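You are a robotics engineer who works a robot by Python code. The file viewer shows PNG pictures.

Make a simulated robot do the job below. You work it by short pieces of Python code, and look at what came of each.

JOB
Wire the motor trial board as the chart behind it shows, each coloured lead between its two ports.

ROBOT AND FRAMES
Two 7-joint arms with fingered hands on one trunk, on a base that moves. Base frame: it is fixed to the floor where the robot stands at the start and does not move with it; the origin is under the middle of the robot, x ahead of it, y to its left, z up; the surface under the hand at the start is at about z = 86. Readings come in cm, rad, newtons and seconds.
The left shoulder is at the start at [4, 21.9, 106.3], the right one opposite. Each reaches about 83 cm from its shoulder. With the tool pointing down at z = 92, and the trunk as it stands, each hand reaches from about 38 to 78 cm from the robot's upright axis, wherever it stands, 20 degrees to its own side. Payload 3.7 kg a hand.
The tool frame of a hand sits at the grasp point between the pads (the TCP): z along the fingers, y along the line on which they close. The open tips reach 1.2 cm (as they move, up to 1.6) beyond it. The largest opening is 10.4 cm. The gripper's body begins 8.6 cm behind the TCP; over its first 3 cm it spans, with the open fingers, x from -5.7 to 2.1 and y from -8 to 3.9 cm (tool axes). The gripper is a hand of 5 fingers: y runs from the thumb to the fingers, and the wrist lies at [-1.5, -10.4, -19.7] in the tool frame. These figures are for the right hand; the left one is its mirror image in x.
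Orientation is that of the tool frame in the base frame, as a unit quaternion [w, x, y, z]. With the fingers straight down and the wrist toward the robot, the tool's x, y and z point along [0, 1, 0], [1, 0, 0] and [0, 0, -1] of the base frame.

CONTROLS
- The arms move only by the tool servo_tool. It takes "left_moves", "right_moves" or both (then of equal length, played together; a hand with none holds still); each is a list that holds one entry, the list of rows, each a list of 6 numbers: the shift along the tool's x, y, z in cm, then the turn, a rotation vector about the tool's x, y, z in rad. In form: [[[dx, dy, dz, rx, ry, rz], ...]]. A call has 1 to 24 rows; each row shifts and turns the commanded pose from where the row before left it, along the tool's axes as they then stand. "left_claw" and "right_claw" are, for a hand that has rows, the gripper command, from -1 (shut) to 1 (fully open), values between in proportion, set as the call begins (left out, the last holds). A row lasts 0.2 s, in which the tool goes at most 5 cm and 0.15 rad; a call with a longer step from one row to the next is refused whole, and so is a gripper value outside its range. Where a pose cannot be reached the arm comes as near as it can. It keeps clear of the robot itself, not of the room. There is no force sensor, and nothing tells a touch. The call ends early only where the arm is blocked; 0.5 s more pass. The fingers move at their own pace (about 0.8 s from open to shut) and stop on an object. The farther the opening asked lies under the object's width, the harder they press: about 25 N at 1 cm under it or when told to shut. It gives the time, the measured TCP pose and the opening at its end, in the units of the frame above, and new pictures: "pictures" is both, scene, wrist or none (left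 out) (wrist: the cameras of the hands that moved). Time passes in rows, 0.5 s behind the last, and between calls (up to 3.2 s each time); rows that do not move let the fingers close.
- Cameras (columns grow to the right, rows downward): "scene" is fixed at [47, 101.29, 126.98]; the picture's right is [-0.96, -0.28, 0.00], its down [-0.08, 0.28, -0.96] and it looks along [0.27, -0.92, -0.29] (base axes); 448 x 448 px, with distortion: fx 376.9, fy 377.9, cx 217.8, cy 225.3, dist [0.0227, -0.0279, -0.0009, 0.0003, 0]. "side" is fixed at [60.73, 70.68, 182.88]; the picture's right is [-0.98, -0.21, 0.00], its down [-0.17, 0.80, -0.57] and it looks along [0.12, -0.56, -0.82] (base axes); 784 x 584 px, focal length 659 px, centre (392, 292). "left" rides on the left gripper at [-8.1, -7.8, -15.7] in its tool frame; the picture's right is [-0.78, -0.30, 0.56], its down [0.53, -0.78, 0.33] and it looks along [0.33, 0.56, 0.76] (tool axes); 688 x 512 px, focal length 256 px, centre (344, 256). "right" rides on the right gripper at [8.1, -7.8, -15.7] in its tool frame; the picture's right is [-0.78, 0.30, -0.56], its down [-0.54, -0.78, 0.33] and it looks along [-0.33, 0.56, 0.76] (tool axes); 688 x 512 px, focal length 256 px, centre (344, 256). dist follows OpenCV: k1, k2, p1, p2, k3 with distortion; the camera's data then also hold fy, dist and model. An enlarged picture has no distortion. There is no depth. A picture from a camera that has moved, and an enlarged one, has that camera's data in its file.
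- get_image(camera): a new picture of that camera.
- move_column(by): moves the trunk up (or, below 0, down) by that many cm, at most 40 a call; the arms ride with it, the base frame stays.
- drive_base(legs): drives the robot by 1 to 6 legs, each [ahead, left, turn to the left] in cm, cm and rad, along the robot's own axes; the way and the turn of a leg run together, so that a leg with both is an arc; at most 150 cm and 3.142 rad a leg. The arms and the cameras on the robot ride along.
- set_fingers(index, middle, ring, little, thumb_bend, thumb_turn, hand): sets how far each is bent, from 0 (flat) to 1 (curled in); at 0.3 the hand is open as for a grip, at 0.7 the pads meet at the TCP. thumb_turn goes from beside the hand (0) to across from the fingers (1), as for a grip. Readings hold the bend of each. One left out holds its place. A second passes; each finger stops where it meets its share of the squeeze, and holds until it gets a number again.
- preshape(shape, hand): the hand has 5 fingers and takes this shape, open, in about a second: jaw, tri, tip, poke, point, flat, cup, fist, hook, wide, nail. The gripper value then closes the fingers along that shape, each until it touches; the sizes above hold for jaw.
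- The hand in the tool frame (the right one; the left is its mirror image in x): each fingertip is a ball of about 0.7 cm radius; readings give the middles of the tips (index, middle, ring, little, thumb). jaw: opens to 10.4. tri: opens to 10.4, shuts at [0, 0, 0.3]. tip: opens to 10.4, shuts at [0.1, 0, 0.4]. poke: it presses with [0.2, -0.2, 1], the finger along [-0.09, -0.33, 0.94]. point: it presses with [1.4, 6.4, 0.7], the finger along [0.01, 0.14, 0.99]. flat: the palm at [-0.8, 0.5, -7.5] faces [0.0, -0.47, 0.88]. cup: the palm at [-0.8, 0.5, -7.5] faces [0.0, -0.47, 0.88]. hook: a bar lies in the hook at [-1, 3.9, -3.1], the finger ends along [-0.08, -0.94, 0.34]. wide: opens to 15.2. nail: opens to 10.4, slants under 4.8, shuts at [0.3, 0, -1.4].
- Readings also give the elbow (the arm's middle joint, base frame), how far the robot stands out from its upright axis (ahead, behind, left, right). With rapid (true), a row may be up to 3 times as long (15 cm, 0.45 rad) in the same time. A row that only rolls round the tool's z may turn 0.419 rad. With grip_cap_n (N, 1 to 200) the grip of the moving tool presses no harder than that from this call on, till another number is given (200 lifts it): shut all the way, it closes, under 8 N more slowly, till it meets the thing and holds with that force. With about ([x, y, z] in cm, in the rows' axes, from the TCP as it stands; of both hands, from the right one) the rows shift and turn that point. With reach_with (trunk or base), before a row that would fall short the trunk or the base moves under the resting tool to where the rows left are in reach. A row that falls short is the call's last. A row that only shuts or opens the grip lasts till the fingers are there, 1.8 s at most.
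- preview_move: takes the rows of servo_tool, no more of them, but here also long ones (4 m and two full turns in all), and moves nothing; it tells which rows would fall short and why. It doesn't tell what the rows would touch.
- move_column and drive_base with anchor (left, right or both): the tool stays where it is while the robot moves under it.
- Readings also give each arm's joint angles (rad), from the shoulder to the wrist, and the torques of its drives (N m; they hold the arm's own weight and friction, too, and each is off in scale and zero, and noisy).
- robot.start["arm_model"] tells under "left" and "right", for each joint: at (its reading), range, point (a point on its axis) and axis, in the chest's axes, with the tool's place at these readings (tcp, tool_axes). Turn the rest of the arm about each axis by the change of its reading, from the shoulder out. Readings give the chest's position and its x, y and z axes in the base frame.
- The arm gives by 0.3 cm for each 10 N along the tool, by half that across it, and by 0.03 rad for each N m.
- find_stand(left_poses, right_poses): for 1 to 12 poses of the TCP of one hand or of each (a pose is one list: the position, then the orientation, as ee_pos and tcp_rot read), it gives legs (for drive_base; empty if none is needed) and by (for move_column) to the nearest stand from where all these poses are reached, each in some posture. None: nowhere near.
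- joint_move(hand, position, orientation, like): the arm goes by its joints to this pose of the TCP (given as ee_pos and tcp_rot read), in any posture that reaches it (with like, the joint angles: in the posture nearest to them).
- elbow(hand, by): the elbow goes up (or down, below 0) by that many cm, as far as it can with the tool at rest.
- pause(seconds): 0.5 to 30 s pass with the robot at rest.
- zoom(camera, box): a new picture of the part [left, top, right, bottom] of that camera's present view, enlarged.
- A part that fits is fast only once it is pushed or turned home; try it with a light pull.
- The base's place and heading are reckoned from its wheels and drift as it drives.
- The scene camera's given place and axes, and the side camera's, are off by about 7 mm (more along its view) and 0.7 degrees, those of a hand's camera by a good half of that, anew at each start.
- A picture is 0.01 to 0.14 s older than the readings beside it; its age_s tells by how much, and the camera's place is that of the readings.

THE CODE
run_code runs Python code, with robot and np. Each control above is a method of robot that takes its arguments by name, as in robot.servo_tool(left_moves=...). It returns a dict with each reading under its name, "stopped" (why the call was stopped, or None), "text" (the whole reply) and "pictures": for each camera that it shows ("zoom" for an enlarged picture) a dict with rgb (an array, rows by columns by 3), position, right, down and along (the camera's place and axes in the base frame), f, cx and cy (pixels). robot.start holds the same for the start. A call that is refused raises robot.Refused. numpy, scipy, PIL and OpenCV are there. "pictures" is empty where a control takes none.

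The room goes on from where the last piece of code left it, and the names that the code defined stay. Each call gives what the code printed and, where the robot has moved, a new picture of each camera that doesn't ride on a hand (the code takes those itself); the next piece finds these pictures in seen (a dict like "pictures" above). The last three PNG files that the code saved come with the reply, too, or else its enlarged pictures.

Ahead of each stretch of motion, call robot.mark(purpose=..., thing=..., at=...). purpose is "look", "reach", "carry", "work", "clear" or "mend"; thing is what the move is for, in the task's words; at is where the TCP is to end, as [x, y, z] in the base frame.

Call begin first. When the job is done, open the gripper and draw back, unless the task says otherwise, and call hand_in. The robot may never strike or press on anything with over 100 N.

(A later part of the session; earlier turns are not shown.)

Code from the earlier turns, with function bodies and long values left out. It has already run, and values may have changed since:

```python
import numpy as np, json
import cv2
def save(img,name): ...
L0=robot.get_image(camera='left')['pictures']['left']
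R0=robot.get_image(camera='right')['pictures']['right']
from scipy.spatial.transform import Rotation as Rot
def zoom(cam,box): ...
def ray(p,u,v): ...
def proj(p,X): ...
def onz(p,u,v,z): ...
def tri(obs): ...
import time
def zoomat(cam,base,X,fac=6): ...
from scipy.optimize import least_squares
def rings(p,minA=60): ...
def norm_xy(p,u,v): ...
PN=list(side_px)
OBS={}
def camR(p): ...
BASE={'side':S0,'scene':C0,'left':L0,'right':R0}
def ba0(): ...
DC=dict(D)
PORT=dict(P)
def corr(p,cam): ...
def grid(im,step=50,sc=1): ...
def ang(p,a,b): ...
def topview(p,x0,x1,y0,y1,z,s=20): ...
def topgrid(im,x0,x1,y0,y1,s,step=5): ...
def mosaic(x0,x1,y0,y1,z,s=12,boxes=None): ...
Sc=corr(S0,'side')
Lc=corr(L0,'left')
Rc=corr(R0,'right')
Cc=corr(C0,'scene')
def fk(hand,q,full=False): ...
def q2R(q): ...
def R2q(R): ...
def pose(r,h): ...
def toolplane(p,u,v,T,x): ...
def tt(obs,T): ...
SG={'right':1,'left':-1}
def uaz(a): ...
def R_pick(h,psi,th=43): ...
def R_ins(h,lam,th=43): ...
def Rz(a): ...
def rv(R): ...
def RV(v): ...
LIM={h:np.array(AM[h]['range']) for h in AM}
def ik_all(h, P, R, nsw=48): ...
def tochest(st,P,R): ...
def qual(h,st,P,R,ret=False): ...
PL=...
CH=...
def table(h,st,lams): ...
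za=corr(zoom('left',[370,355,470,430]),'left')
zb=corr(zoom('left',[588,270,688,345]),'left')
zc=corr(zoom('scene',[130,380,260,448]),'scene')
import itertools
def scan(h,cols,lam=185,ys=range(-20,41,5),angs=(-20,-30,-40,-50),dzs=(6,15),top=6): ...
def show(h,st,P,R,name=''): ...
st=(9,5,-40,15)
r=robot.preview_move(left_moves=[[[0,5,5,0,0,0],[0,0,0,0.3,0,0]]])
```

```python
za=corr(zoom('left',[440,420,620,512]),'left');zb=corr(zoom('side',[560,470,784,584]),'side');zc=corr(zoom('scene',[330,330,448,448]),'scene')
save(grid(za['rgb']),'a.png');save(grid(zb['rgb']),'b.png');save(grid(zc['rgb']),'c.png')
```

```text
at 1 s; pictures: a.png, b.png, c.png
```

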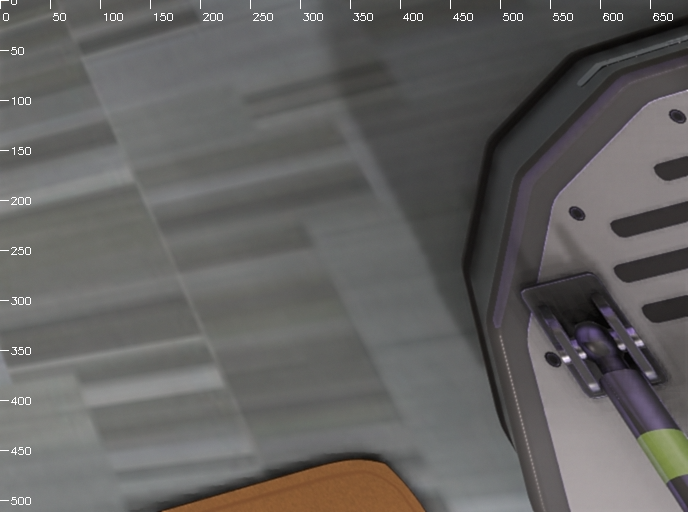

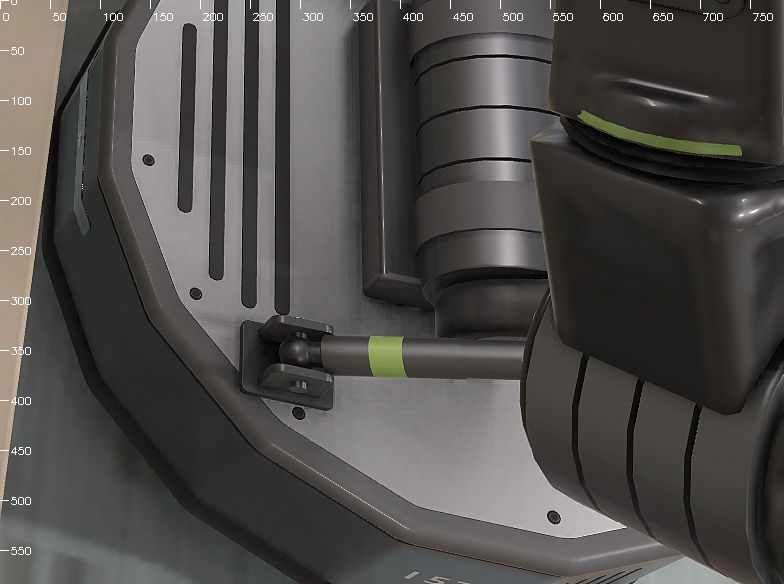

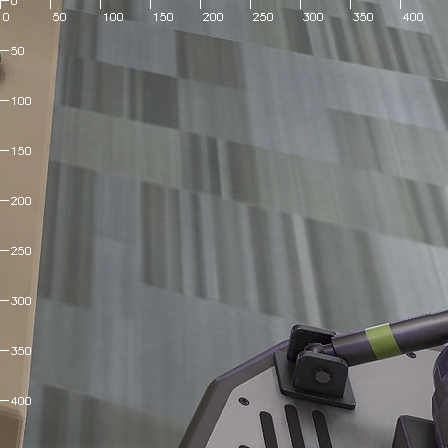

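```python
for uv in [(160,511),(350,460),(385,465),(428,511)]: print(onz(za,*uv,0),onz(za,*uv,10))
for uv in [(467,270),(487,140),(560,55),(500,420),(515,452)]: print('base',onz(za,*uv,8))
for uv in [(42,235),(88,385),(188,510),(300,580)]: print('base s',onz(zb,*uv,8),onz(zb,*uv,3))
def qual(h,st,P,R,ret=False):
    Pc,Rc_=tochest(st,P,R);Q,EL,d=ik_all(h,Pc,Rc_)
    if not len(Q): return (-1,None,None,d) if ret else -1
    m=np.minimum(Q-LIM[h][:,0],LIM[h][:,1]-Q);m[:,3]=np.minimum((LIM[h][3,1]-Q[:,3]),Q[:,3]-0.35)
    m=m.min(1)
    m=np.where((-SG[h]*EL[:,1]<20)&(EL[:,0]<20),-0.5,m)
    W=Pc+Rc_@np.array([-1.5*SG[h],-10.4,-19.7])
    if W[0]<22 and -SG[h]*W[1]<26: m=m*0-0.6
    i=np.argmax(m)
    return (m[i],Q[i],EL[i],d) if ret else m[i]
scan('left',['purple','orange'],ys=range(-10,11,5),angs=(-20,-25,-30,-35,-40,-50),dzs=(15,))
scan('left',['purple','orange','green'],ys=range(-10,11,5),angs=(-20,-25,-30,-35,-40,-50),dzs=(15,))
scan('left',['yellow'],ys=range(-30,31,5),angs=(-20,-30,-40,-50),dzs=(15,))
table('left',(9,3,-35,15),(176,190,210))
```

```text
[ 1.99 56.5   0.  ] [ 4.71 53.34 10.  ]
[ 2.68 38.57  0.  ] [ 5.35 36.8  10.  ]
[ 1.93 36.1   0.  ] [ 4.66 34.53 10.  ]
[-1.26 34.8   0.  ] [ 1.71 33.33 10.  ]
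base [14.21 21.24  8.  ]
base [21.75 14.19  8.  ]
base [25.63  5.63  8.  ]
base [ 5.25 25.26  8.  ]
base [ 3.36 25.56  8.  ]
base s [26.06  4.48  8.  ] [25.07  2.59  3.  ]
base s [22.11 15.03  8.  ] [21.01 13.44  3.  ]
base s [14.73 22.35  8.  ] [13.42 20.97  3.  ]
base s [ 6.94 25.45  8.  ] [ 5.4  24.16  3.  ]
left ['purple', 'orange']
   0.47 [  8.7  10.  -40.   15. ] [0.58 0.47 0.75 0.6  0.69 0.68 0.67 0.7 ]
   0.47 [  8.3   5.  -35.   15. ] [0.61 0.5  0.58 0.58 0.72 0.71 0.47 0.66]
   0.46 [  8.3   5.  -40.   15. ] [0.56 0.46 0.66 0.71 0.7  0.71 0.54 0.77]
   0.45 [  8.7  10.  -35.   15. ] [0.63 0.53 0.67 0.45 0.71 0.71 0.6  0.57]
   0.39 [  8.3   5.  -50.   15. ] [0.49 0.39 0.75 0.91 0.65 0.6  0.63 0.95]
   0.39 [  8.7  10.  -50.   15. ] [0.49 0.39 0.85 0.83 0.71 0.73 0.77 0.9 ]
left ['purple', 'orange', 'green']
   0.33 [  8.7  10.  -35.   15. ] [0.63 0.53 0.67 0.45 0.71 0.71 0.6  0.57 0.38 0.36 0.33 0.69]
   0.32 [  8.7  10.  -40.   15. ] [0.58 0.47 0.75 0.6  0.69 0.68 0.67 0.7  0.34 0.32 0.41 0.69]
   0.26 [  8.7  10.  -50.   15. ] [0.49 0.39 0.85 0.83 0.71 0.73 0.77 0.9  0.3  0.26 0.49 0.65]
   0.2 [  8.7  10.  -30.   15. ] [0.7  0.59 0.57 0.24 0.72 0.72 0.49 0.4  0.42 0.41 0.2  0.66]
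   0.19 [  8.3   5.  -50.   15. ] [0.49 0.39 0.75 0.91 0.65 0.6  0.63 0.95 0.35 0.3  0.19 0.27]
   0.1 [  8.3   5.  -40.   15. ] [0.56 0.46 0.66 0.71 0.7  0.71 0.54 0.77 0.38 0.34 0.1  0.37]
left ['yellow']
   0.45 [ 10.  30. -40.  15.] [0.49 0.45 0.6  0.81]
   0.41 [  9.7  25.  -30.   15. ] [0.47 0.41 0.43 0.71]
   0.34 [ 10.  30. -50.  15.] [0.38 0.34 0.83 1.03]
   0.31 [  9.7  25.  -40.   15. ] [0.36 0.31 0.71 1.  ]
   0.31 [  7. -15. -50.  15.] [0.33 0.31 0.31 0.64]
   0.29 [  9.3  20.  -30.   15. ] [0.34 0.29 0.53 0.88]
left (9, 3, -35, 15)
  green   ['0.40', '0.36'] [('M_E', ['-1.00', '0.17', '0.59']), ('SUP_E', ['-1.00', '0.43', '0.83'])]
  orange  ['0.72', '0.72'] [('M_RUN', ['0.22', '0.57', '0.80']), ('CAP_A', ['0.66', '0.77', '0.77'])]
  purple  ['0.59', '0.48'] [('M_AUX', ['0.41', '0.68', '0.86']), ('CAP_B', ['0.61', '0.70', '0.67'])]
  black   ['0.22', '0.26'] [('TIM_OUT', ['0.81', '0.69', '0.60']), ('SW_COM', ['0.74', '0.65', '0.63'])]
  yellow  ['0.07', '0.02'] [('M_MED', ['0.61', '0.80', '0.91']), ('SW_2', ['0.77', '0.72', '0.75'])]
  blue    ['0.20', '0.14'] [('M_N', ['-1.00', '0.42', '0.71']), ('SUP_N', ['0.34', '0.69', '0.96'])]
  brown   ['0.37', '0.39'] [('SUP_L', ['0.62', '0.86', '0.94']), ('FUSE_IN', ['0.85', '0.92', '0.82'])]
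  red     ['0.71', '0.62'] [('M_HI', ['0.53', '0.75', '0.90']), ('SW_3', ['0.81', '0.78', '0.83'])]
  pink    ['-1.00', '-1.00'] [('FUSE_OUT', ['0.87', '0.91', '0.74']), ('TIM_IN', ['0.88', '0.74', '0.62'])]
  white   ['-1.00', '-1.00'] [('M_LO', ['0.66', '0.82', '0.90']), ('SW_1', ['0.74', '0.67', '0.68'])]
at 1 s; pictures: none, as the robot has not moved
```

```python
MOUNT={}
for h,p in(('left',L0),('right',R0)):
    P_,R_=pose(robot.start,h);MOUNT[h]=(R_.T@(p['position']-P_),R_.T@camR(p));print(MOUNT[h][0],'\n',np.round(MOUNT[h][1],4))
REC=[dict(h=h,st=0,o=np.array(BASE[h]['position']),R=camR(BASE[h]),pts=dict(OBS[h])) for h in('left','right')]
STAND=0;SOFF={0:np.zeros(3)};GZ=np.zeros(4) # z offset, tilt x, tilt y, scale
def Wmap(st,soff=None,gz=None):
    s=(SOFF[st] if soff is None else soff);g=GZ if gz is None else gz
    R=RV([g[1],g[2],s[2]]);c=np.array([70,15,90.]);return R,c+np.array([s[0],s[1],g[0]])-R@c   # reading frame -> board frame
def hcorr(p,h):
    R0_=camR(p);R=R0_@RV(DC[h][3:]);o=np.array(p['position'])+R0_@DC[h][:3];Rw,tw=Wmap(STAND)
    q=dict(p);q['position']=Rw@o+tw;q['right'],q['down'],q['along']=(Rw@R).T;q['cam']=h;q['raw']=p;return q
def see_ports(h,nmax=5,tol=1.9,names=None):
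    b=robot.get_image(camera=h)['pictures'][h];c=hcorr(b,h);pts={}
    cand=[n for n in (names or PN) if (PORT[n]-c['position'])@c['along']>3 and np.all((proj(c,PORT[n])>8)&(proj(c,PORT[n])<[680,504]))]
    todo=list(cand);k=0
    while todo and k<nmax:
        uv=np.array([proj(c,PORT[n]) for n in todo]);W,H=688/3,512/3
        best=max(range(len(todo)),key=lambda i:np.sum((np.abs(uv-uv[i])<[W/2-18,H/2-18]).all(1)))
        ins=(np.abs(uv-uv[best])<[W/2-18,H/2-18]).all(1);ctr=(uv[ins].min(0)+uv[ins].max(0))/2
        l=int(np.clip(ctr[0]-W/2,0,688-W));t=int(np.clip(ctr[1]-H/2,0,512-H))
        z=zoom(h,[l,t,l+229,t+171]);zc=hcorr(z,h);k+=1
        for u,v,r in rings(z):
            X=onz(zc,u,v,PORT['M_E'][2]);n=min(PN,key=lambda n:np.linalg.norm(PORT[n]-X))
            if np.linalg.norm(PORT[n]-X)<tol: pts[n]=norm_xy(z,u,v)
        todo=[n for n,i in zip(todo,ins) if not i]
    return b,pts
def addrec(h,b,pts):
    if len(pts)>=2: REC.append(dict(h=h,st=STAND,o=np.array(b['position']),R=camR(b),pts=pts))
robot.mark(purpose='reach',thing='purple lead',at=[55,-4,127])
r=robot.preshape(shape='tip',hand='left')
r=robot.move_column(by=15);print(r['stands out'],r['chest position'],r['left_ee_pos'])
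for h in('left','right'):
    b,pts=see_ports(h);addrec(h,b,pts);print(h,len(pts))
r=robot.drive_base(legs=[[8.8,4.0,-np.radians(38)]]);last=r;print(r['text'])
STAND=1;SOFF[1]=np.zeros(3)
```

```text
[ -8.14  -7.78 -15.58] 
 [[-0.78  0.54  0.33]
 [-0.3  -0.77  0.56]
 [ 0.56  0.34  0.76]]
[  8.32  -7.84 -15.88] 
 [[-0.77 -0.54 -0.34]
 [ 0.3  -0.78  0.56]
 [-0.56  0.33  0.76]]
[53.9, 30.6, 52.3, 41.3] [0.22, 0.08, 121.22] [44.73, 24.24, 127.51]
left 18
right 20
clock: 6.5
left_ee_pos: [59.73, -6.18, 127.57]
left_tcp_rot: [0.0, 0.894, 0.449, -0.001]
left_finger_gap: 9.83
left_shape: tip
left_bend: [0.31, 0.93, 0.95, 0.96, 0.3, 0.97]
left_fingertips: [[0.04, 5.81, 0.14], [0.86, -0.42, -4.73], [2.45, -0.7, -5.56], [3.66, -0.89, -6.14], [-0.03, -6.01, 0.14]]
left_joint angles: [1.728, 0.827, -0.812, 1.852, 1.34, -2.014, 0.848]
left_joint torques: [14.21, -1.85, 5.29, -1.3, -0.71, 0.42, -0.04]
left_elbow: [56.75, 21.25, 126.23]
right_ee_pos: [42.91, -32.8, 126.37]
right_tcp_rot: [0.001, 0.894, 0.449, -0.001]
right_finger_gap: 9.81
right_shape: tip
right_bend: [0.31, 0.93, 0.95, 0.96, 0.3, 0.97]
right_fingertips: [[-0.08, 5.78, 0.21], [-0.92, -0.41, -4.61], [-2.53, -0.67, -5.53], [-3.71, -0.75, -6.08], [0.03, -5.99, 0.14]]
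right_joint angles: [1.953, 0.459, -1.208, 1.717, -1.778, 1.841, -1.957]
right_joint torques: [14.53, -1.46, 4.98, -4.73, -0.88, -0.53, -0.16]
right_elbow: [13.73, -45.12, 132.96]
trunk travel left (down, up): [-45.0, 2.2]
robot x, y, heading: [9.26, 0.42, -0.637]
stands out: [53.8, 30.7, 52.3, 41.2]
chest position: [9.74, 0.84, 121.33]
chest axes: [[0.8018, -0.5976, -0.0018], [0.5976, 0.8018, -0.0011], [0.0021, -0.0002, 1.0]]
at 7 s; pictures: scene, side, 084_zoom.png, 085_zoom.png, 086_zoom.png
```

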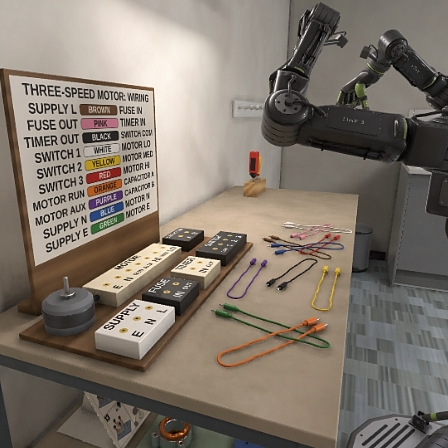

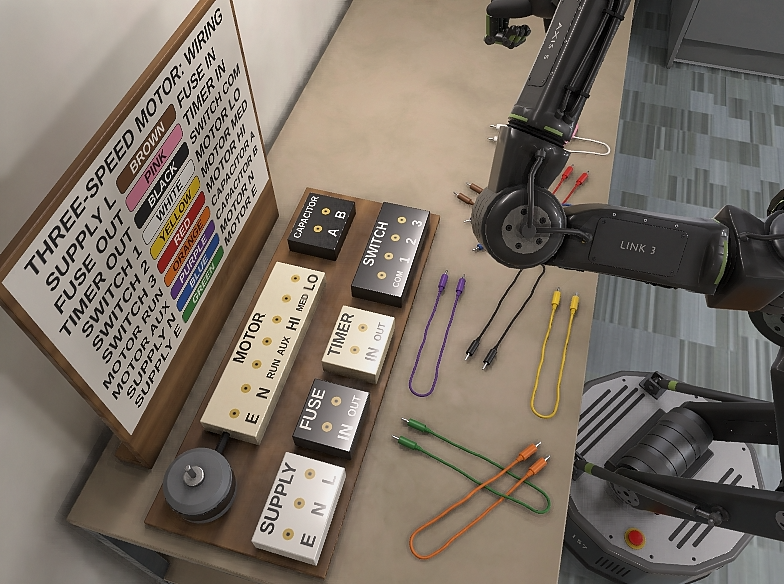

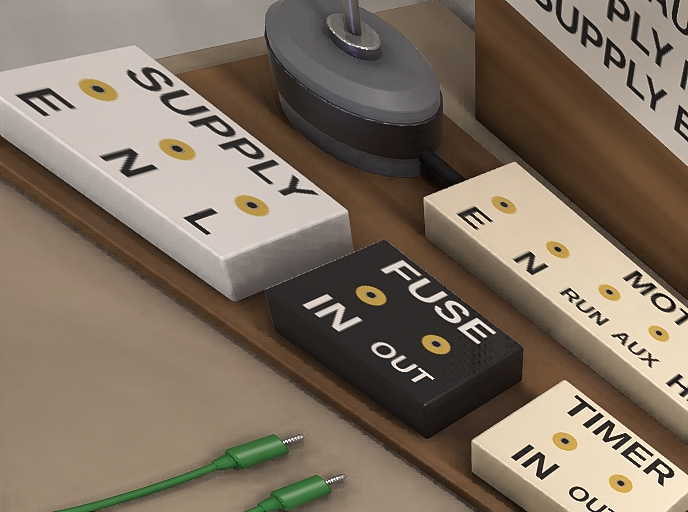

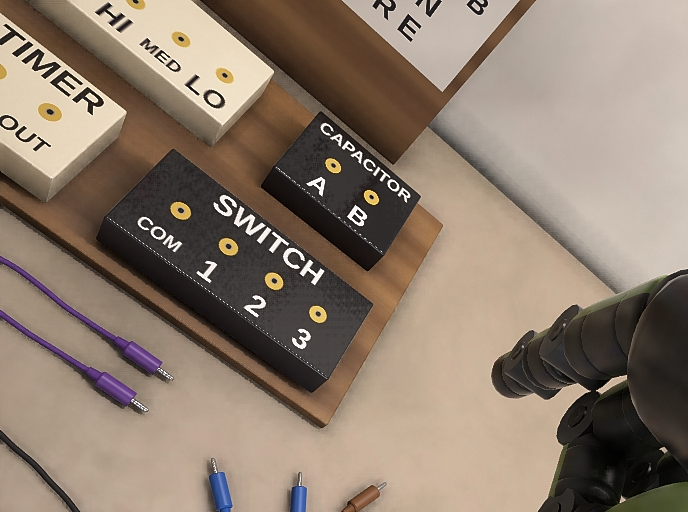

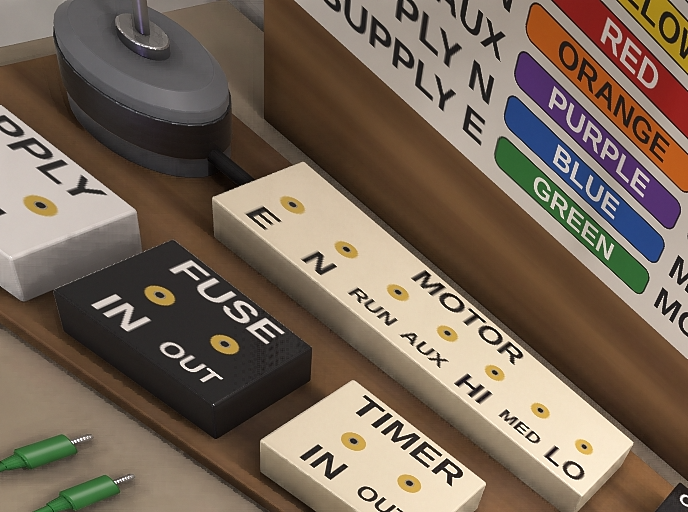

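```python
for h in('left','right'):
    b,pts=see_ports(h,tol=2.1);addrec(h,b,pts);print(h,list(pts))
    P_,R_=pose(last,h);print(R_.T@(b['position']-P_),np.round(R_.T@camR(b),4).ravel())
PORT0={n:PORT[n].copy() for n in PN}
def solve(verbose=True,keep=60):
    global GZ
    recs=REC[:4]+REC[4:][-keep:]
    sts=sorted(set(r['st'] for r in recs));ns=len(sts);N=len(recs)
    cen=np.mean([PORT0[n] for n in PN],0)
    Xs=[np.array([PORT0[n] for n in r['pts']]) for r in recs];XY=[np.array(list(r['pts'].values())) for r in recs]
    def res(x):
        Dh={'left':x[0:6],'right':x[6:12]};g=x[12:16];so={s:x[16+3*i:19+3*i] for i,s in enumerate(sts)};e=x[16+3*ns:].reshape(N,6);out=[]
        Wm={s:Wmap(s,so[s],g) for s in sts};Rd={h:RV(Dh[h][3:]) for h in Dh}
        for k,r in enumerate(recs):
            Rw,tw=Wm[r['st']];d=Dh[r['h']]
            Rn=RV(e[k,3:]);ot=r['o']+r['R']@np.array([0,0,19.])
            o=r['o']+r['R']@d[:3];o=ot+Rn@(o-ot)+e[k,:3];R=Rn@r['R']@Rd[r['h']]
            o=Rw@o+tw;R=Rw@R
            q=(cen+(Xs[k]-cen)*(1+g[3])-o)@R;out.append(((q[:,:2]/q[:,2:]-XY[k])/0.0006).ravel())
        out.append((e/np.array([.07,.07,.07,.002,.002,.002])).ravel())
        for h in Dh: out.append(Dh[h]/np.array([.25,.25,.45,.005,.005,.005]))
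        out.append(g/np.array([.4,.003,.003,.004]))
        for s in sts: out.append(so[s]/(np.array([.35,.35,.005]) if s==0 else np.array([2,2,.04])))
        return np.concatenate(out)
    x0=np.r_[DC['left'],DC['right'],GZ,np.concatenate([SOFF[s] for s in sts]),np.zeros(6*N)]
    s=least_squares(res,x0,loss='soft_l1',f_scale=2.5,max_nfev=12,x_scale='jac');x=s.x
    DC['left']=x[:6];DC['right']=x[6:12];GZ=x[12:16]
    for i,k in enumerate(sts): SOFF[k]=x[16+3*i:19+3*i]
    sd=np.sqrt(np.diag(np.linalg.inv(s.jac.T@s.jac)))
    if verbose:
        print('rms',np.sqrt(np.mean(s.fun**2)).round(2),'N',N)
        for h,o in(('left',0),('right',6)): print(h,DC[h][:3],np.degrees(DC[h][3:]),'+-',sd[o:o+3])
        print('GZ',GZ[0].round(2),np.round(GZ[1:],4),'+-',np.round(sd[12:16],4),'stand',SOFF[STAND][:2],np.degrees(SOFF[STAND][2]).round(2),'last e',x[-6:-3],np.degrees(x[-3:]))
solve()
def slerp(Ra,Rb,t): return Ra@RV(rv(Ra.T@Rb)*t)
def rows_of(T0,Ts):
    rows=[];P,R=T0
    for P2,R2 in Ts:
        rows.append([float(v) for v in np.r_[R.T@(P2-P),rv(R.T@R2)]]);P,R=P2,R2
    return rows
def plan(T0,wps,v=4.0,w=0.135,blend=2.5,n=None):
    # a rounded path through the way points, eased at both ends
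    Ts=[T0]+list(wps);L=[max(np.linalg.norm(b[0]-a[0])/v,np.linalg.norm(rv(a[1].T@b[1]))/w,1e-3) for a,b in zip(Ts,Ts[1:])]
    S=np.r_[0,np.cumsum(L)]
    def at(s):
        s=np.clip(s,0,S[-1]);i=min(np.searchsorted(S,s,side='right')-1,len(L)-1);t=(s-S[i])/L[i]
        return Ts[i][0]+(Ts[i+1][0]-Ts[i][0])*t,slerp(Ts[i][1],Ts[i+1][1],t)
    n=n or int(np.ceil(S[-1]))+(1 if S[-1]>2 else 0)
    wgt=np.ones(n)
    if n>3: wgt[0]=0.55;wgt[-1]=0.45
    ss=np.cumsum(wgt)/wgt.sum()*S[-1];out=[]
    for s in ss:
        b=min(blend/v*1.6,s,S[-1]-s)
        if b<1e-6 or len(L)==1: out.append(at(s));continue
        smp=[at(s+b*k) for k in np.linspace(-1,1,7)]
        out.append((np.mean([a[0] for a in smp],0),Rot.from_matrix(np.array([a[1] for a in smp])).mean().as_matrix()))
    return out
def toread(T):   # board frame -> reading frame
    Rw,tw=Wmap(STAND);return Rw.T@(T[0]-tw),Rw.T@T[1]
def toboard(T):
    Rw,tw=Wmap(STAND);return Rw@T[0]+tw,Rw@T[1]
CMD={h:pose(last,h) for h in SG}
def prev(h,Ts,T0=None):
    r=robot.preview_move(**{h+'_moves':[rows_of(T0 or CMD[h],Ts)]});return r['text']
h='left'
Tpre=toread((np.array([66,2.2,91.5]),R_pick(h,-93)))
Tins=toread((PORT['M_AUX']+[0,0,5],R_ins(h,190)))
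Ts=plan(CMD[h],[Tpre]);print(len(Ts),prev(h,Ts))
print(prev(h,[Tpre,Tins,toread((np.array([62.8,2.4,87]),R_pick(h,-93))),toread((PORT['CAP_B']+[0,0,1.5],R_ins(h,190)))]))
```

```text
left ['CAP_B', 'CAP_A', 'SW_3', 'SW_2', 'SW_1', 'SW_COM', 'M_AUX', 'M_RUN', 'TIM_OUT', 'M_N', 'TIM_IN', 'M_E', 'FUSE_OUT', 'FUSE_IN', 'SUP_L']
[ -8.03  -7.8  -15.61] [-0.78  0.53  0.33 -0.3  -0.78  0.55  0.56  0.33  0.76]
right ['CAP_B', 'SW_3']
[  8.08  -7.84 -15.75] [-0.78 -0.54 -0.33  0.3  -0.78  0.55 -0.56  0.33  0.76]
rms 0.46 N 6
left [-0.   -0.11 -0.32] [ 0.13 -0.16 -0.29] +- [0.18 0.17 0.24]
right [-0.01  0.01 -0.22] [ 0.   -0.21  0.39] +- [0.18 0.17 0.24]
GZ 0.01 [ 0.  0. -0.] +- [0.24 0.   0.   0.  ] stand [ 0.1  -0.26] -0.06 last e [0.07 0.05 0.03] [-0.14 -0.22 -0.12]
11 every row is in reach
left fingertips at the last pose, as now bent (base frame): [[71.6, 1.9, 91.4], [65.6, 6.2, 94.4], [65.4, 8.0, 93.9], [65.3, 9.3, 93.6], [59.8, 2.5, 91.4]]
every row is in reach
left fingertips at the last pose, as now bent (base frame): [[90.7, -11.9, 91.7], [86.7, -6.3, 95.7], [87.2, -5.9, 97.5], [87.4, -5.8, 98.8], [88.7, -0.3, 91.7]]
at 7 s; pictures: scene, side, 091_zoom.png, 093_zoom.png, 094_zoom.png
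```

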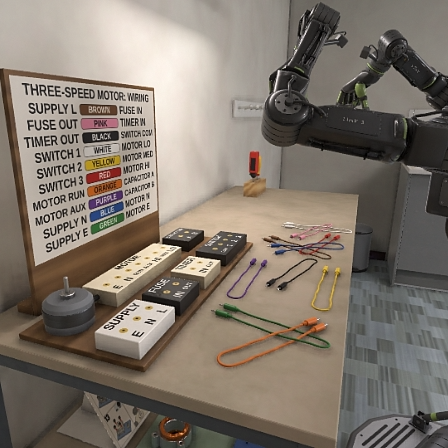

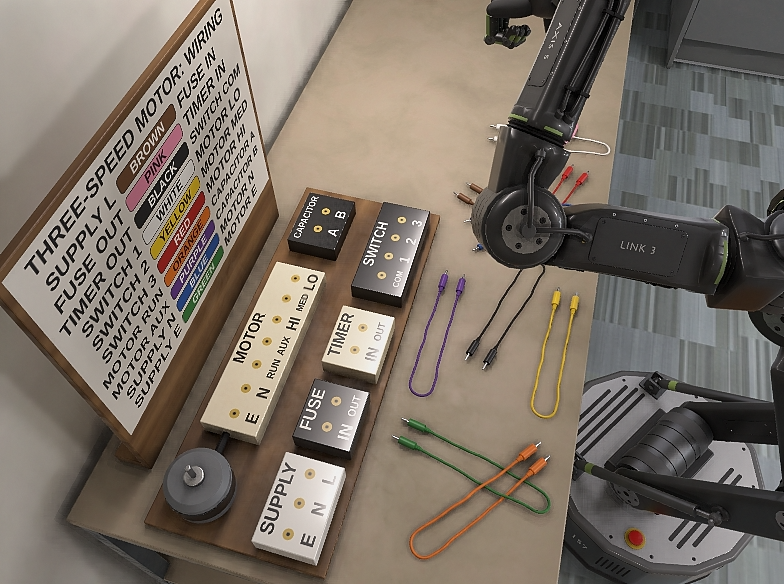

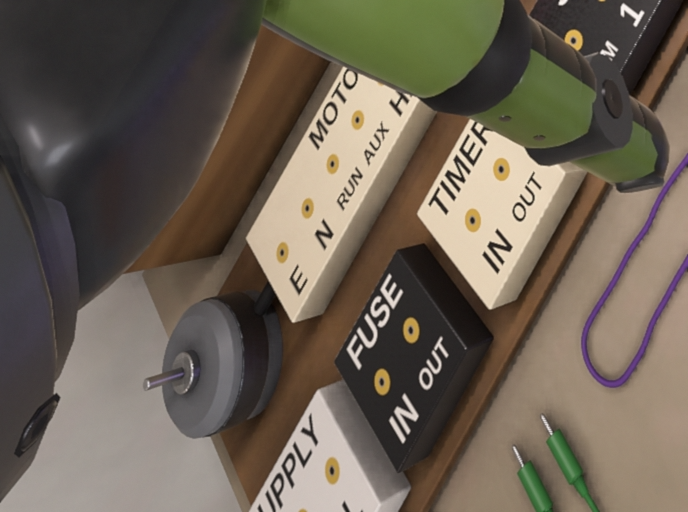

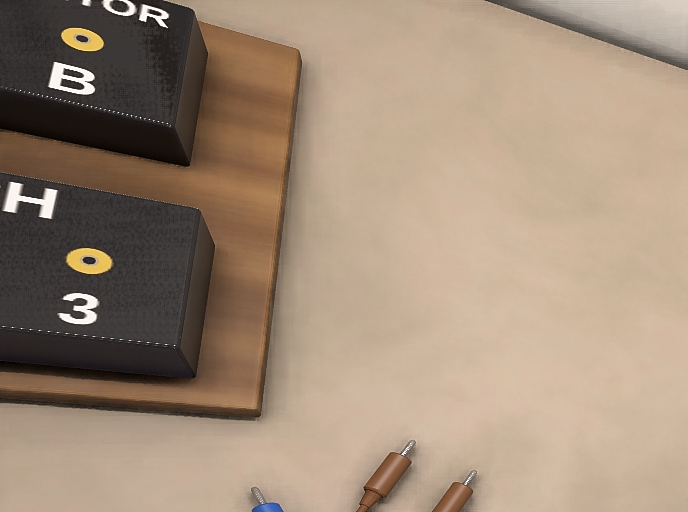

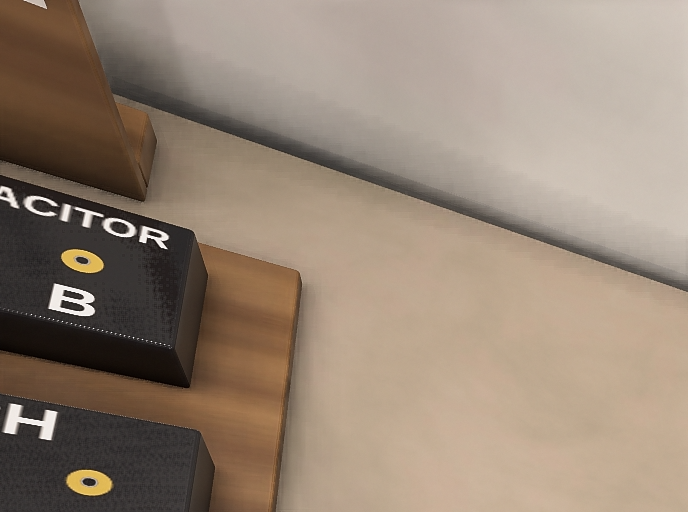

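```python
DIM=dict(R=0.56,HL=1.35,PL=1.4,PR=0.148,SL=0.95,S0=0.36,S1=0.27)
def unit(v): return v/np.linalg.norm(v,axis=-1,keepdims=True)
def sil(p,c,a,D=None,parts='bfrps'):
    D=D or DIM;o=p['position'];v=unit(c-o);n=unit(np.cross(a,v));m=np.cross(n,a)
    if m@v<0: m=-m
    sg=-np.sign(v@a);X=[];T=[];O=[];K=[]
    def add(x,t,o_,k): X.append(x);T.append(t);O.append(o_);K.append(k)
    for sd in(1,-1):
        if 'b' in parts:
            for s in np.linspace(-D['HL']+.2,D['HL']-.1,12): add(c+s*a+sd*D['R']*n,a,sd*n,'b')
        if 'p' in parts:
            for s in np.linspace(D['HL']+.55,D['HL']+D['PL']-.2,6): add(c+s*a+sd*D['PR']*n,a,sd*n,'p')
        if 's' in parts:
            for t in np.linspace(.45,.9,3): add(c-(D['HL']+t*D['SL'])*a+sd*(D['S0']+t*(D['S1']-D['S0']))*n,a,sd*n,'s')
        if 'f' in parts:
            for t in np.radians([25,35,45,55,63]):
                e=np.cos(t)*sd*n+np.sin(t)*sg*m;add(c+D['HL']*a+D['R']*e,np.cross(a,e),a,'f')
        if 'r' in parts:
            for t in np.radians([25,35]):
                e=np.cos(t)*sd*n-np.sin(t)*sg*m;add(c-(D['HL']-.03)*a+(D['R']-.02)*e,np.cross(a,e),-a,'r')
    if 'p' in parts:
        ct=c+(D['HL']+D['PL']-D['PR'])*a;vt=unit(ct-o);f=unit(a-(a@vt)*vt);nn=np.cross(f,vt)
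        for t in np.radians([-45,-20,0,20,45]):
            e=np.cos(t)*f+np.sin(t)*nn;add(ct+D['PR']*e,np.cross(vt,e),e,'t')
    X,T,O=map(np.array,(X,T,O));u=proj(p,X);t2=unit(proj(p,X+1e-3*T)-u);n2=np.c_[-t2[:,1],t2[:,0]]
    n2*=np.where(((proj(p,X+1e-3*O)-u)*n2).sum(1)<0,-1,1)[:,None]
    return u,n2,np.array(K)
def lab_of(p):
    if 'lab' not in p:
        p['lab']=cv2.GaussianBlur(cv2.cvtColor(np.ascontiguousarray(p['rgb']).astype(np.float32)/255,cv2.COLOR_RGB2Lab),(0,0),0.9)
    return p['lab']
def samp(im,uv):
    uv=(uv-0.5).astype(np.float32);return cv2.remap(im,uv[...,0],uv[...,1],cv2.INTER_LINEAR,borderMode=cv2.BORDER_REPLICATE)
def edges(p,u,n2,rng):
    ts=np.arange(-rng-1,rng+1.01,0.5);pr=samp(lab_of(p),u[:,None,:]+ts[None,:,None]*n2[:,None,:])
    g=np.linalg.norm((pr[:,4:]-pr[:,:-4])*[0.8,1.3,1.3],axis=-1);ts=ts[2:-2]
    i=np.argmax(np.sqrt(g)*np.exp(-0.5*(ts/(rng*1.1))**2),1);k=np.arange(len(u));off=np.zeros(len(u))
    for j in k:
        lo,hi=max(i[j]-3,0),min(i[j]+4,len(ts));w=np.maximum(g[j,lo:hi]-0.5*g[j,i[j]],0)**2+1e-9;off[j]=(w*ts[lo:hi]).sum()/w.sum()
    return off,g[k,i]
def score(p,c,a,wd=1.5):
    u,n2,K=sil(p,c,a);pr=samp(lab_of(p),u[:,None,:]+np.array([-wd,wd])[None,:,None]*n2[:,None,:])
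    return np.sqrt(np.linalg.norm((pr[:,1]-pr[:,0])*[0.8,1.3,1.3],axis=-1)).mean()
def perp(a):
    e=unit(np.cross(a,[0,0,1.]) if abs(a[2])<.9 else np.cross(a,[1.,0,0]));return e,np.cross(a,e)
def fitplug(views,c,a,prior=None,rngs=(.16,.1,.06,.04,.03),parts='bfrps',D=None):
    c=np.array(c,float);a=unit(np.array(a,float))
    for rg in rngs:
        data=[]
        for p in views:
            sc=p['f']/((c-p['position'])@p['along']);u,n2,K=sil(p,c,a,D,parts)
            off,g=edges(p,u,n2,max(rg*sc,2.0));ins=(u>3).all(1)&(u<np.array(p['rgb'].shape[1::-1])-3).all(1)
            data.append((p,u+off[:,None]*n2,n2,np.clip(g/10,0,1)*ins,sc))
        e1,e2=perp(a)
        def res(x):
            cc=c+x[:3];aa=unit(a+x[3]*e1+x[4]*e2);o=[]
            for p,t,n2,w,sc in data: o.append(((sil(p,cc,aa,D,parts)[0]-t)*n2).sum(1)*w/(0.6+0.005*sc))
            o=np.concatenate(o);o=np.sign(o)*np.sqrt(np.log1p(o*o))
            return np.r_[o,prior(cc,aa) if prior else [],x*0.3]
        s=least_squares(res,np.zeros(5),max_nfev=12,x_scale=0.05);x=s.x;c=c+x[:3];a=unit(a+x[3]*e1+x[4]*e2)
    inl=[float(np.mean((np.abs(((sil(p,c,a,D,parts)[0]-t)*n2).sum(1))<1.2+0.005*sc)&(w>0.4))) for p,t,n2,w,sc in data]
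    return c,a,np.round(inl,2)
def overlay(p,plugs,marks=(),crop=None,sc=1):
    im=np.ascontiguousarray(p['rgb']).copy()
    if sc!=1: im=cv2.resize(im,None,fx=sc,fy=sc,interpolation=cv2.INTER_CUBIC)
    for c,a in plugs:
        for u in sil(p,c,a)[0]: cv2.circle(im,tuple(np.round((u*sc-0.5)*4).astype(int)),4,(0,255,255),-1,cv2.LINE_AA,2)
    for X in marks:
        u=proj(p,X)*sc-0.5;cv2.drawMarker(im,tuple(np.round(u).astype(int)),(255,0,0),cv2.MARKER_CROSS,10,1)
    if crop is not None:
        X,w=crop;u=(proj(p,X)*sc).astype(int);im=np.pad(im,((w,w),(w,w),(0,0)));u=np.clip(u,0,[im.shape[1]-2*w,im.shape[0]-2*w]);im=im[u[1]:u[1]+2*w,u[0]:u[0]+2*w]
    return im
def hcat(ims):
    H=max(i.shape[0] for i in ims);return np.hstack([np.pad(i,((0,H-i.shape[0]),(0,4),(0,0))) for i in ims])
def fixedzoom(cam,X,fac=6):
    base={'side':Sc,'scene':Cc}[cam];return corr(zoomat(cam,base,X,fac),cam)
def handzoom(h,X,fac=6,b=None):
    b=b or robot.get_image(camera=h)['pictures'][h];z=zoomat(h,hcorr(b,h),X,fac);return hcorr(z,h)
ZT=86.33
def coarse(p,c,psi,rng=.6,arng=10,z=None):
    best=(-1,)
    for da in np.arange(-arng,arng+1,5):
        a=uaz(psi+da);e=np.cross([0,0,1],a)
        for ds in np.arange(-rng,rng+.01,.2):
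            for de in np.arange(-rng,rng+.01,.1):
                cc=np.array(c)+ds*a+de*e;s=score(p,cc,a,p['f']/np.linalg.norm(cc-p['position'])*0.07)
                if s>best[0]: best=(s,cc,a)
    return best[1:]
t=time.time()
zs=fixedzoom('side',[64.5,2.3,ZT]);zl=handzoom('left',[64.5,2.3,ZT]);zc=fixedzoom('scene',[64.5,2.3,ZT])
out=[]
for x,y,ps in PL['purple']:
    c,a=coarse(zs,[x,y,ZT],ps);c,a,inl=fitplug([zs,zl,zc],c,a);out.append((c,a));print(c,np.degrees(np.arctan2(a[1],a[0])),np.degrees(a[2]),inl,time.time()-t)
PUR=out
save(hcat([overlay(p,out,crop=([64.5,2.3,ZT],280),sc=2) for p in(zs,zl,zc)]),'a.png')
```

```text
[66.13  1.99 86.3 ] -94.14013579459173 -0.7609860455587536 [0.9  0.25 0.85] 8.317156553268433
[62.9   2.51 86.45] -95.68882174968171 -1.9925606554605952 [0.51 0.34 0.8 ] 12.992770433425903
at 7 s; pictures: a.png
```

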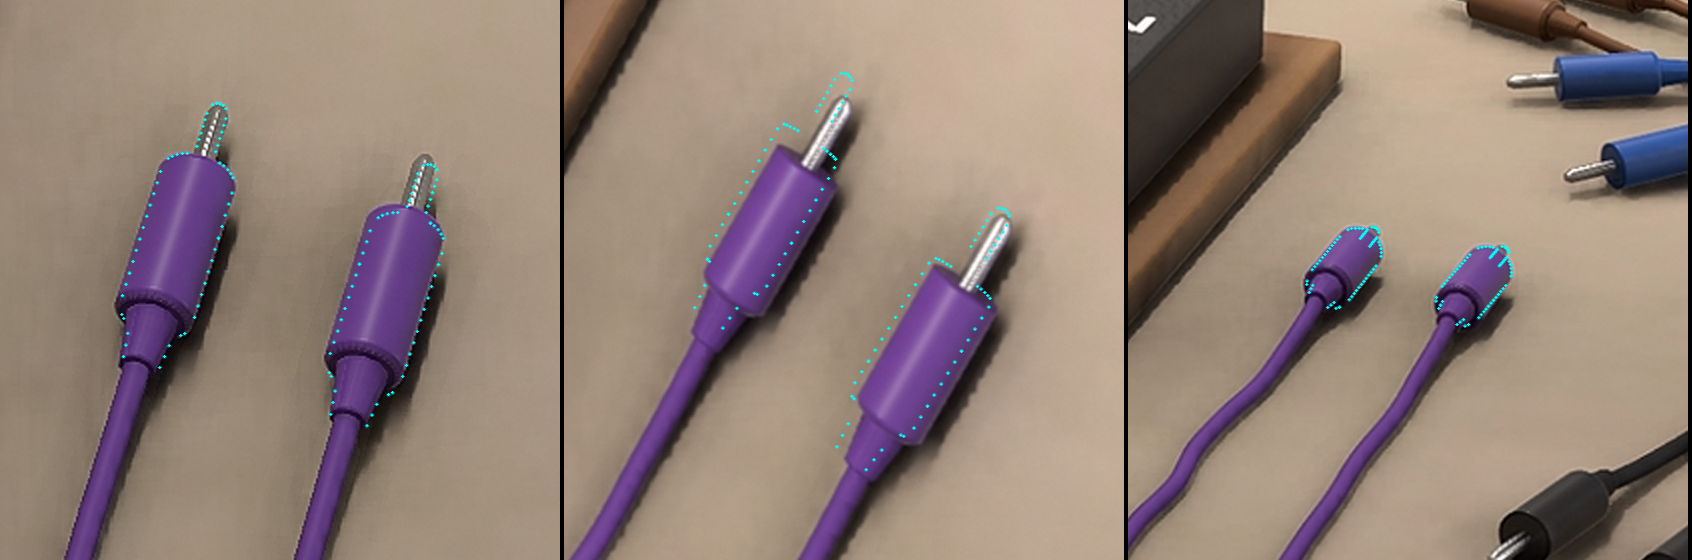

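```python
def claw(g): return float(np.clip(g/10.4*2-1,-1,1))
def run(h,Ts,gap=None,cap=None,track=0.3,quiet=False,**kw):
    global last
    rows=rows_of(CMD[h],Ts);nc=int(np.ceil(len(rows)/24));k=int(np.ceil(len(rows)/nc))
    for i in range(0,len(rows),k):
        a={h+'_moves':[rows[i:i+k]]};a.update(kw)
        if gap is not None: a[h+'_claw']=claw(gap)
        if cap is not None: a['grip_cap_n']=cap
        last=robot.servo_tool(**a)
        if last['stopped']: break
    M=pose(last,h)
    if last['stopped']:
        print('STOPPED',last['stopped']);CMD[h]=M;return False
    T=Ts[-1];dp=M[0]-T[0];dr=rv(M[1]@T[1].T)
    if not quiet: print('at',M[0],'err',dp,np.degrees(dr),'gap',last[h+'_finger_gap'],'q',last[h+'_joint angles'],'chest z',last['chest position'][2])
    CMD[h]=(T[0]+track*dp,RV(track*dr)@T[1]);return True
def go(h,wps,gap=None,cap=None,check=True,track=0.3,**kw):
    Ts=plan(CMD[h],[toread(w) for w in wps],**kw)
    if check:
        t=prev(h,Ts if len(Ts)<=24 else Ts[::-2][::-1])
        if not t.startswith('every row'): print('PREVIEW',t);return False
    return run(h,Ts,gap,cap,track)
def pnp(h,b,pts,sp=.08,sr=.003):
    c=hcorr(b,h);o0=c['position'];R0_=camR(c);ot=o0+R0_@np.array([0,0,19.])
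    X=np.array([PORT[n] for n in pts]).reshape(-1,3);xy=np.array(list(pts.values())).reshape(-1,2)
    def f(x): Rn=RV(x[3:]);return ot+Rn@(o0-ot)+x[:3],Rn@R0_
    def res(x):
        o,R=f(x);q=(X-o)@R;return np.r_[((q[:,:2]/q[:,2:]-xy)/0.0004).ravel(),x[:3]/sp,x[3:]/sr]
    s=least_squares(res,np.zeros(6),loss='soft_l1',f_scale=3,x_scale='jac');return f(s.x),s
VIEW={}
def look(h,nmax=4,rec=True,tol=1.6,resolve=False,names=None):
    b,pts=see_ports(h,nmax,tol,names)
    if rec: addrec(h,b,pts)
    if resolve: solve()
    (o,R),s=pnp(h,b,pts,*((.08,.003) if resolve or len(REC)>10 else (.2,.005)))
    VIEW[h]=dict(b=b,o=o,R=R);print('look',h,len(pts),'shift',s.x[:3],np.degrees(s.x[3:]),'rms %.2f'%np.sqrt(np.mean(s.fun**2)))
    return vpic(h,b)
def vpic(h,p):
    q=dict(p);q['position']=VIEW[h]['o'];q['right'],q['down'],q['along']=VIEW[h]['R'].T;return q
def vzoom(h,X,fac=6): return vpic(h,zoomat(h,vpic(h,VIEW[h]['b']),X,fac))
def mount(h):
    s=SG[h];o=np.array([8.1*s,-7.8,-15.7]);R=MR[h];return o+R@DC[h][:3],R@RV(DC[h][3:])
MR={}
for h in SG:
    Rs=[MOUNT[h][1],pose(last,h)[1].T@camR(robot.get_image(camera=h)['pictures'][h])];MR[h]=Rot.from_matrix(np.array(Rs)).mean().as_matrix()
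Mx=np.diag([-1,1,1.]);Rm=Rot.from_matrix(np.array([MR['right'],Mx@MR['left']@Mx])).mean().as_matrix();MR={'right':Rm,'left':Mx@Rm@Mx}
def toolpose(h):  # the tool in the board frame, from the hand camera's last look
    o,R=mount(h);Rt=VIEW[h]['R']@R.T;return VIEW[h]['o']-Rt@o,Rt
h='left';c,a=PUR[0];psi=np.degrees(np.arctan2(a[1],a[0]));Rg=R_pick(h,psi)
G=np.array([0,0,0.5]);P=c-0.2*a+[0,0,3.0]-Rg@G
robot.mark(purpose='reach',thing='purple lead, first plug',at=(P-[0,0,2.8]).tolist())
go(h,[(P,Rg)],gap=2.1)
print(last['left_fingertips'],last['left_bend'])
v=look(h,resolve=True);T=toolpose(h);print(T[0],toboard(pose(last,h))[0])
tips=[T[0]+T[1]@np.array(f) for f in last['left_fingertips']]
z=vzoom(h,c+[0,0,1.5],4);zs=fixedzoom('side',c,5);zc=fixedzoom('scene',c+[0,3,2],5)
save(overlay(v,PUR,tips),'a.png');save(overlay(z,PUR,tips),'b.png');save(hcat([overlay(zs,[],tips),overlay(zc,[],tips)]),'c.png')
```

```text
at [66.06  2.69 89.64] err [-0.02 -0.09 -0.02] [-0.1   0.03 -0.1 ] gap 1.96 q [0.543, 1.543, -1.185, 2.03, -0.035, -0.349, 2.489] chest z 121.1
[[-0.03, 1.68, 0.37], [0.99, -0.27, -4.68], [2.45, -0.7, -5.56], [3.59, -0.77, -6.2], [-0.01, -1.84, 0.32]] [0.62, 0.93, 0.95, 0.96, 0.63, 1.0]
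rms 0.44 N 7
left [-0.02 -0.12 -0.24] [ 0.13 -0.16 -0.3 ] +- [0.13 0.12 0.23]
right [-0.02  0.   -0.21] [-0.   -0.2   0.39] +- [0.15 0.15 0.22]
GZ -0.01 [ 0.  0. -0.] +- [0.18 0.   0.   0.  ] stand [ 0.17 -0.33] -0.14 last e [ 0.07 -0.15 -0.07] [ 0.01  0.11 -0.22]
look left 11 shift [ 0.04 -0.16 -0.06] [ 0.01  0.09 -0.23] rms 0.51
[66.18  2.31 89.45] [66.2   2.37 89.62]
at 10 s; pictures: scene, side, a.png, b.png, c.png
```

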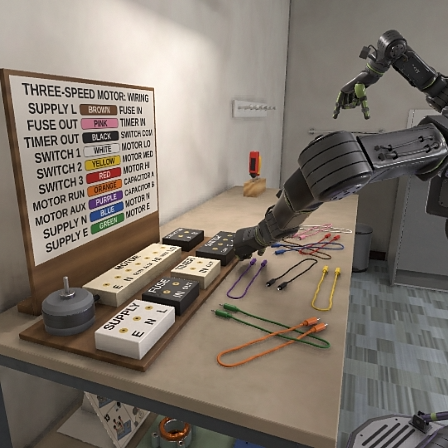

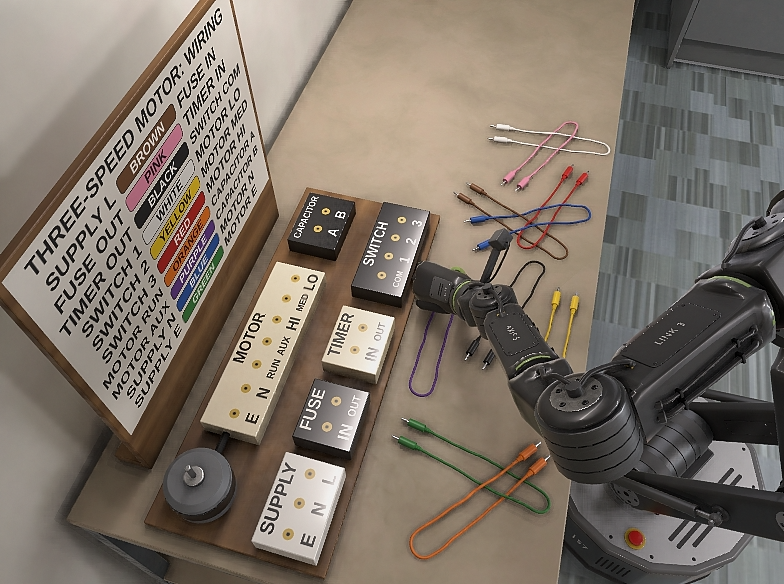

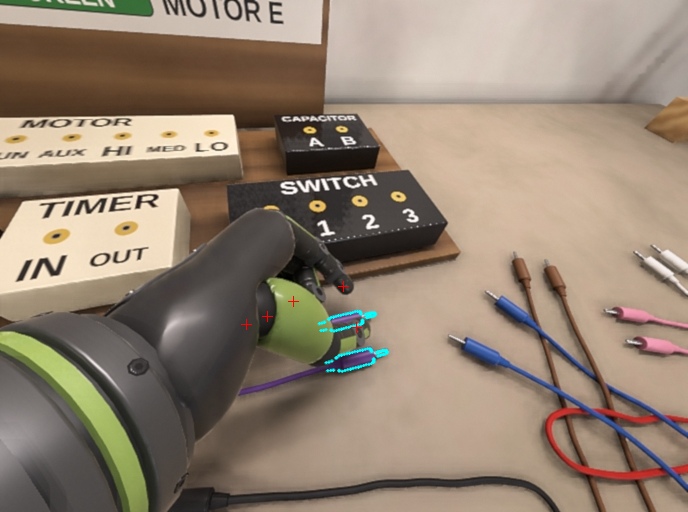

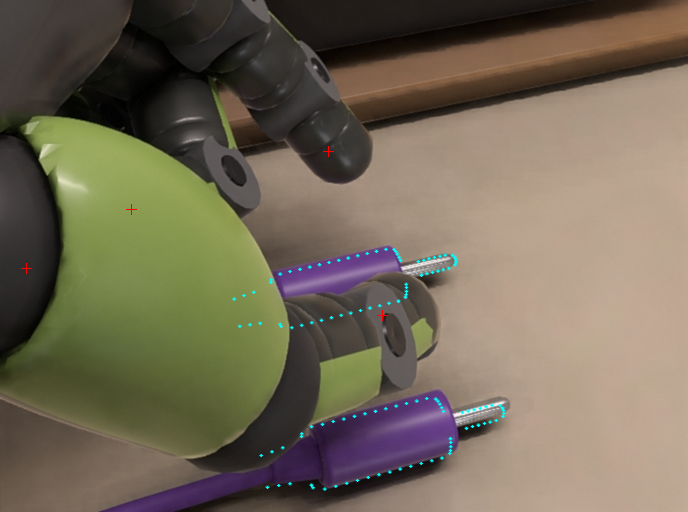

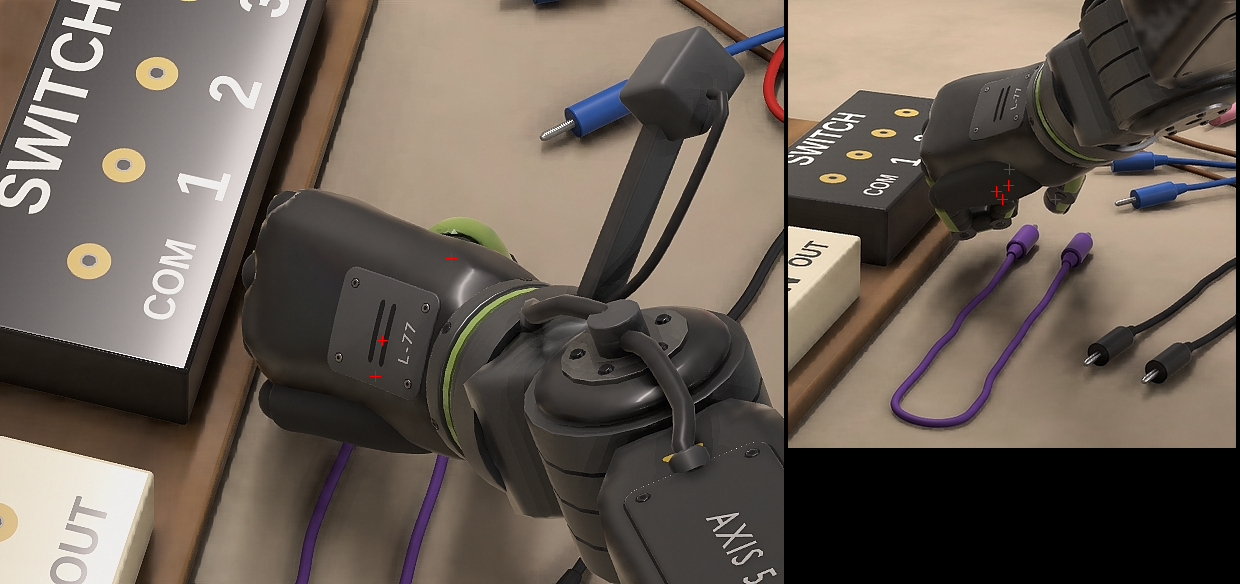

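```python
zc=fixedzoom('scene',c+[0,3,3],6)
im=overlay(zc,[],tips,sc=2);save(grid(im),'a.png')
z=vzoom(h,(tips[0]+tips[4])/2,6);save(grid(overlay(z,[],tips)),'b.png')
print([proj(z,t) for t in tips], z['f'])
```

```text
[array([306.61, 141.51]), array([ 13.37, 228.65]), array([-142.72,  316.27]), array([-268.69,  363.92]), array([387.02, 386.62])] 1522.0
at 10 s; pictures: a.png, b.png
```

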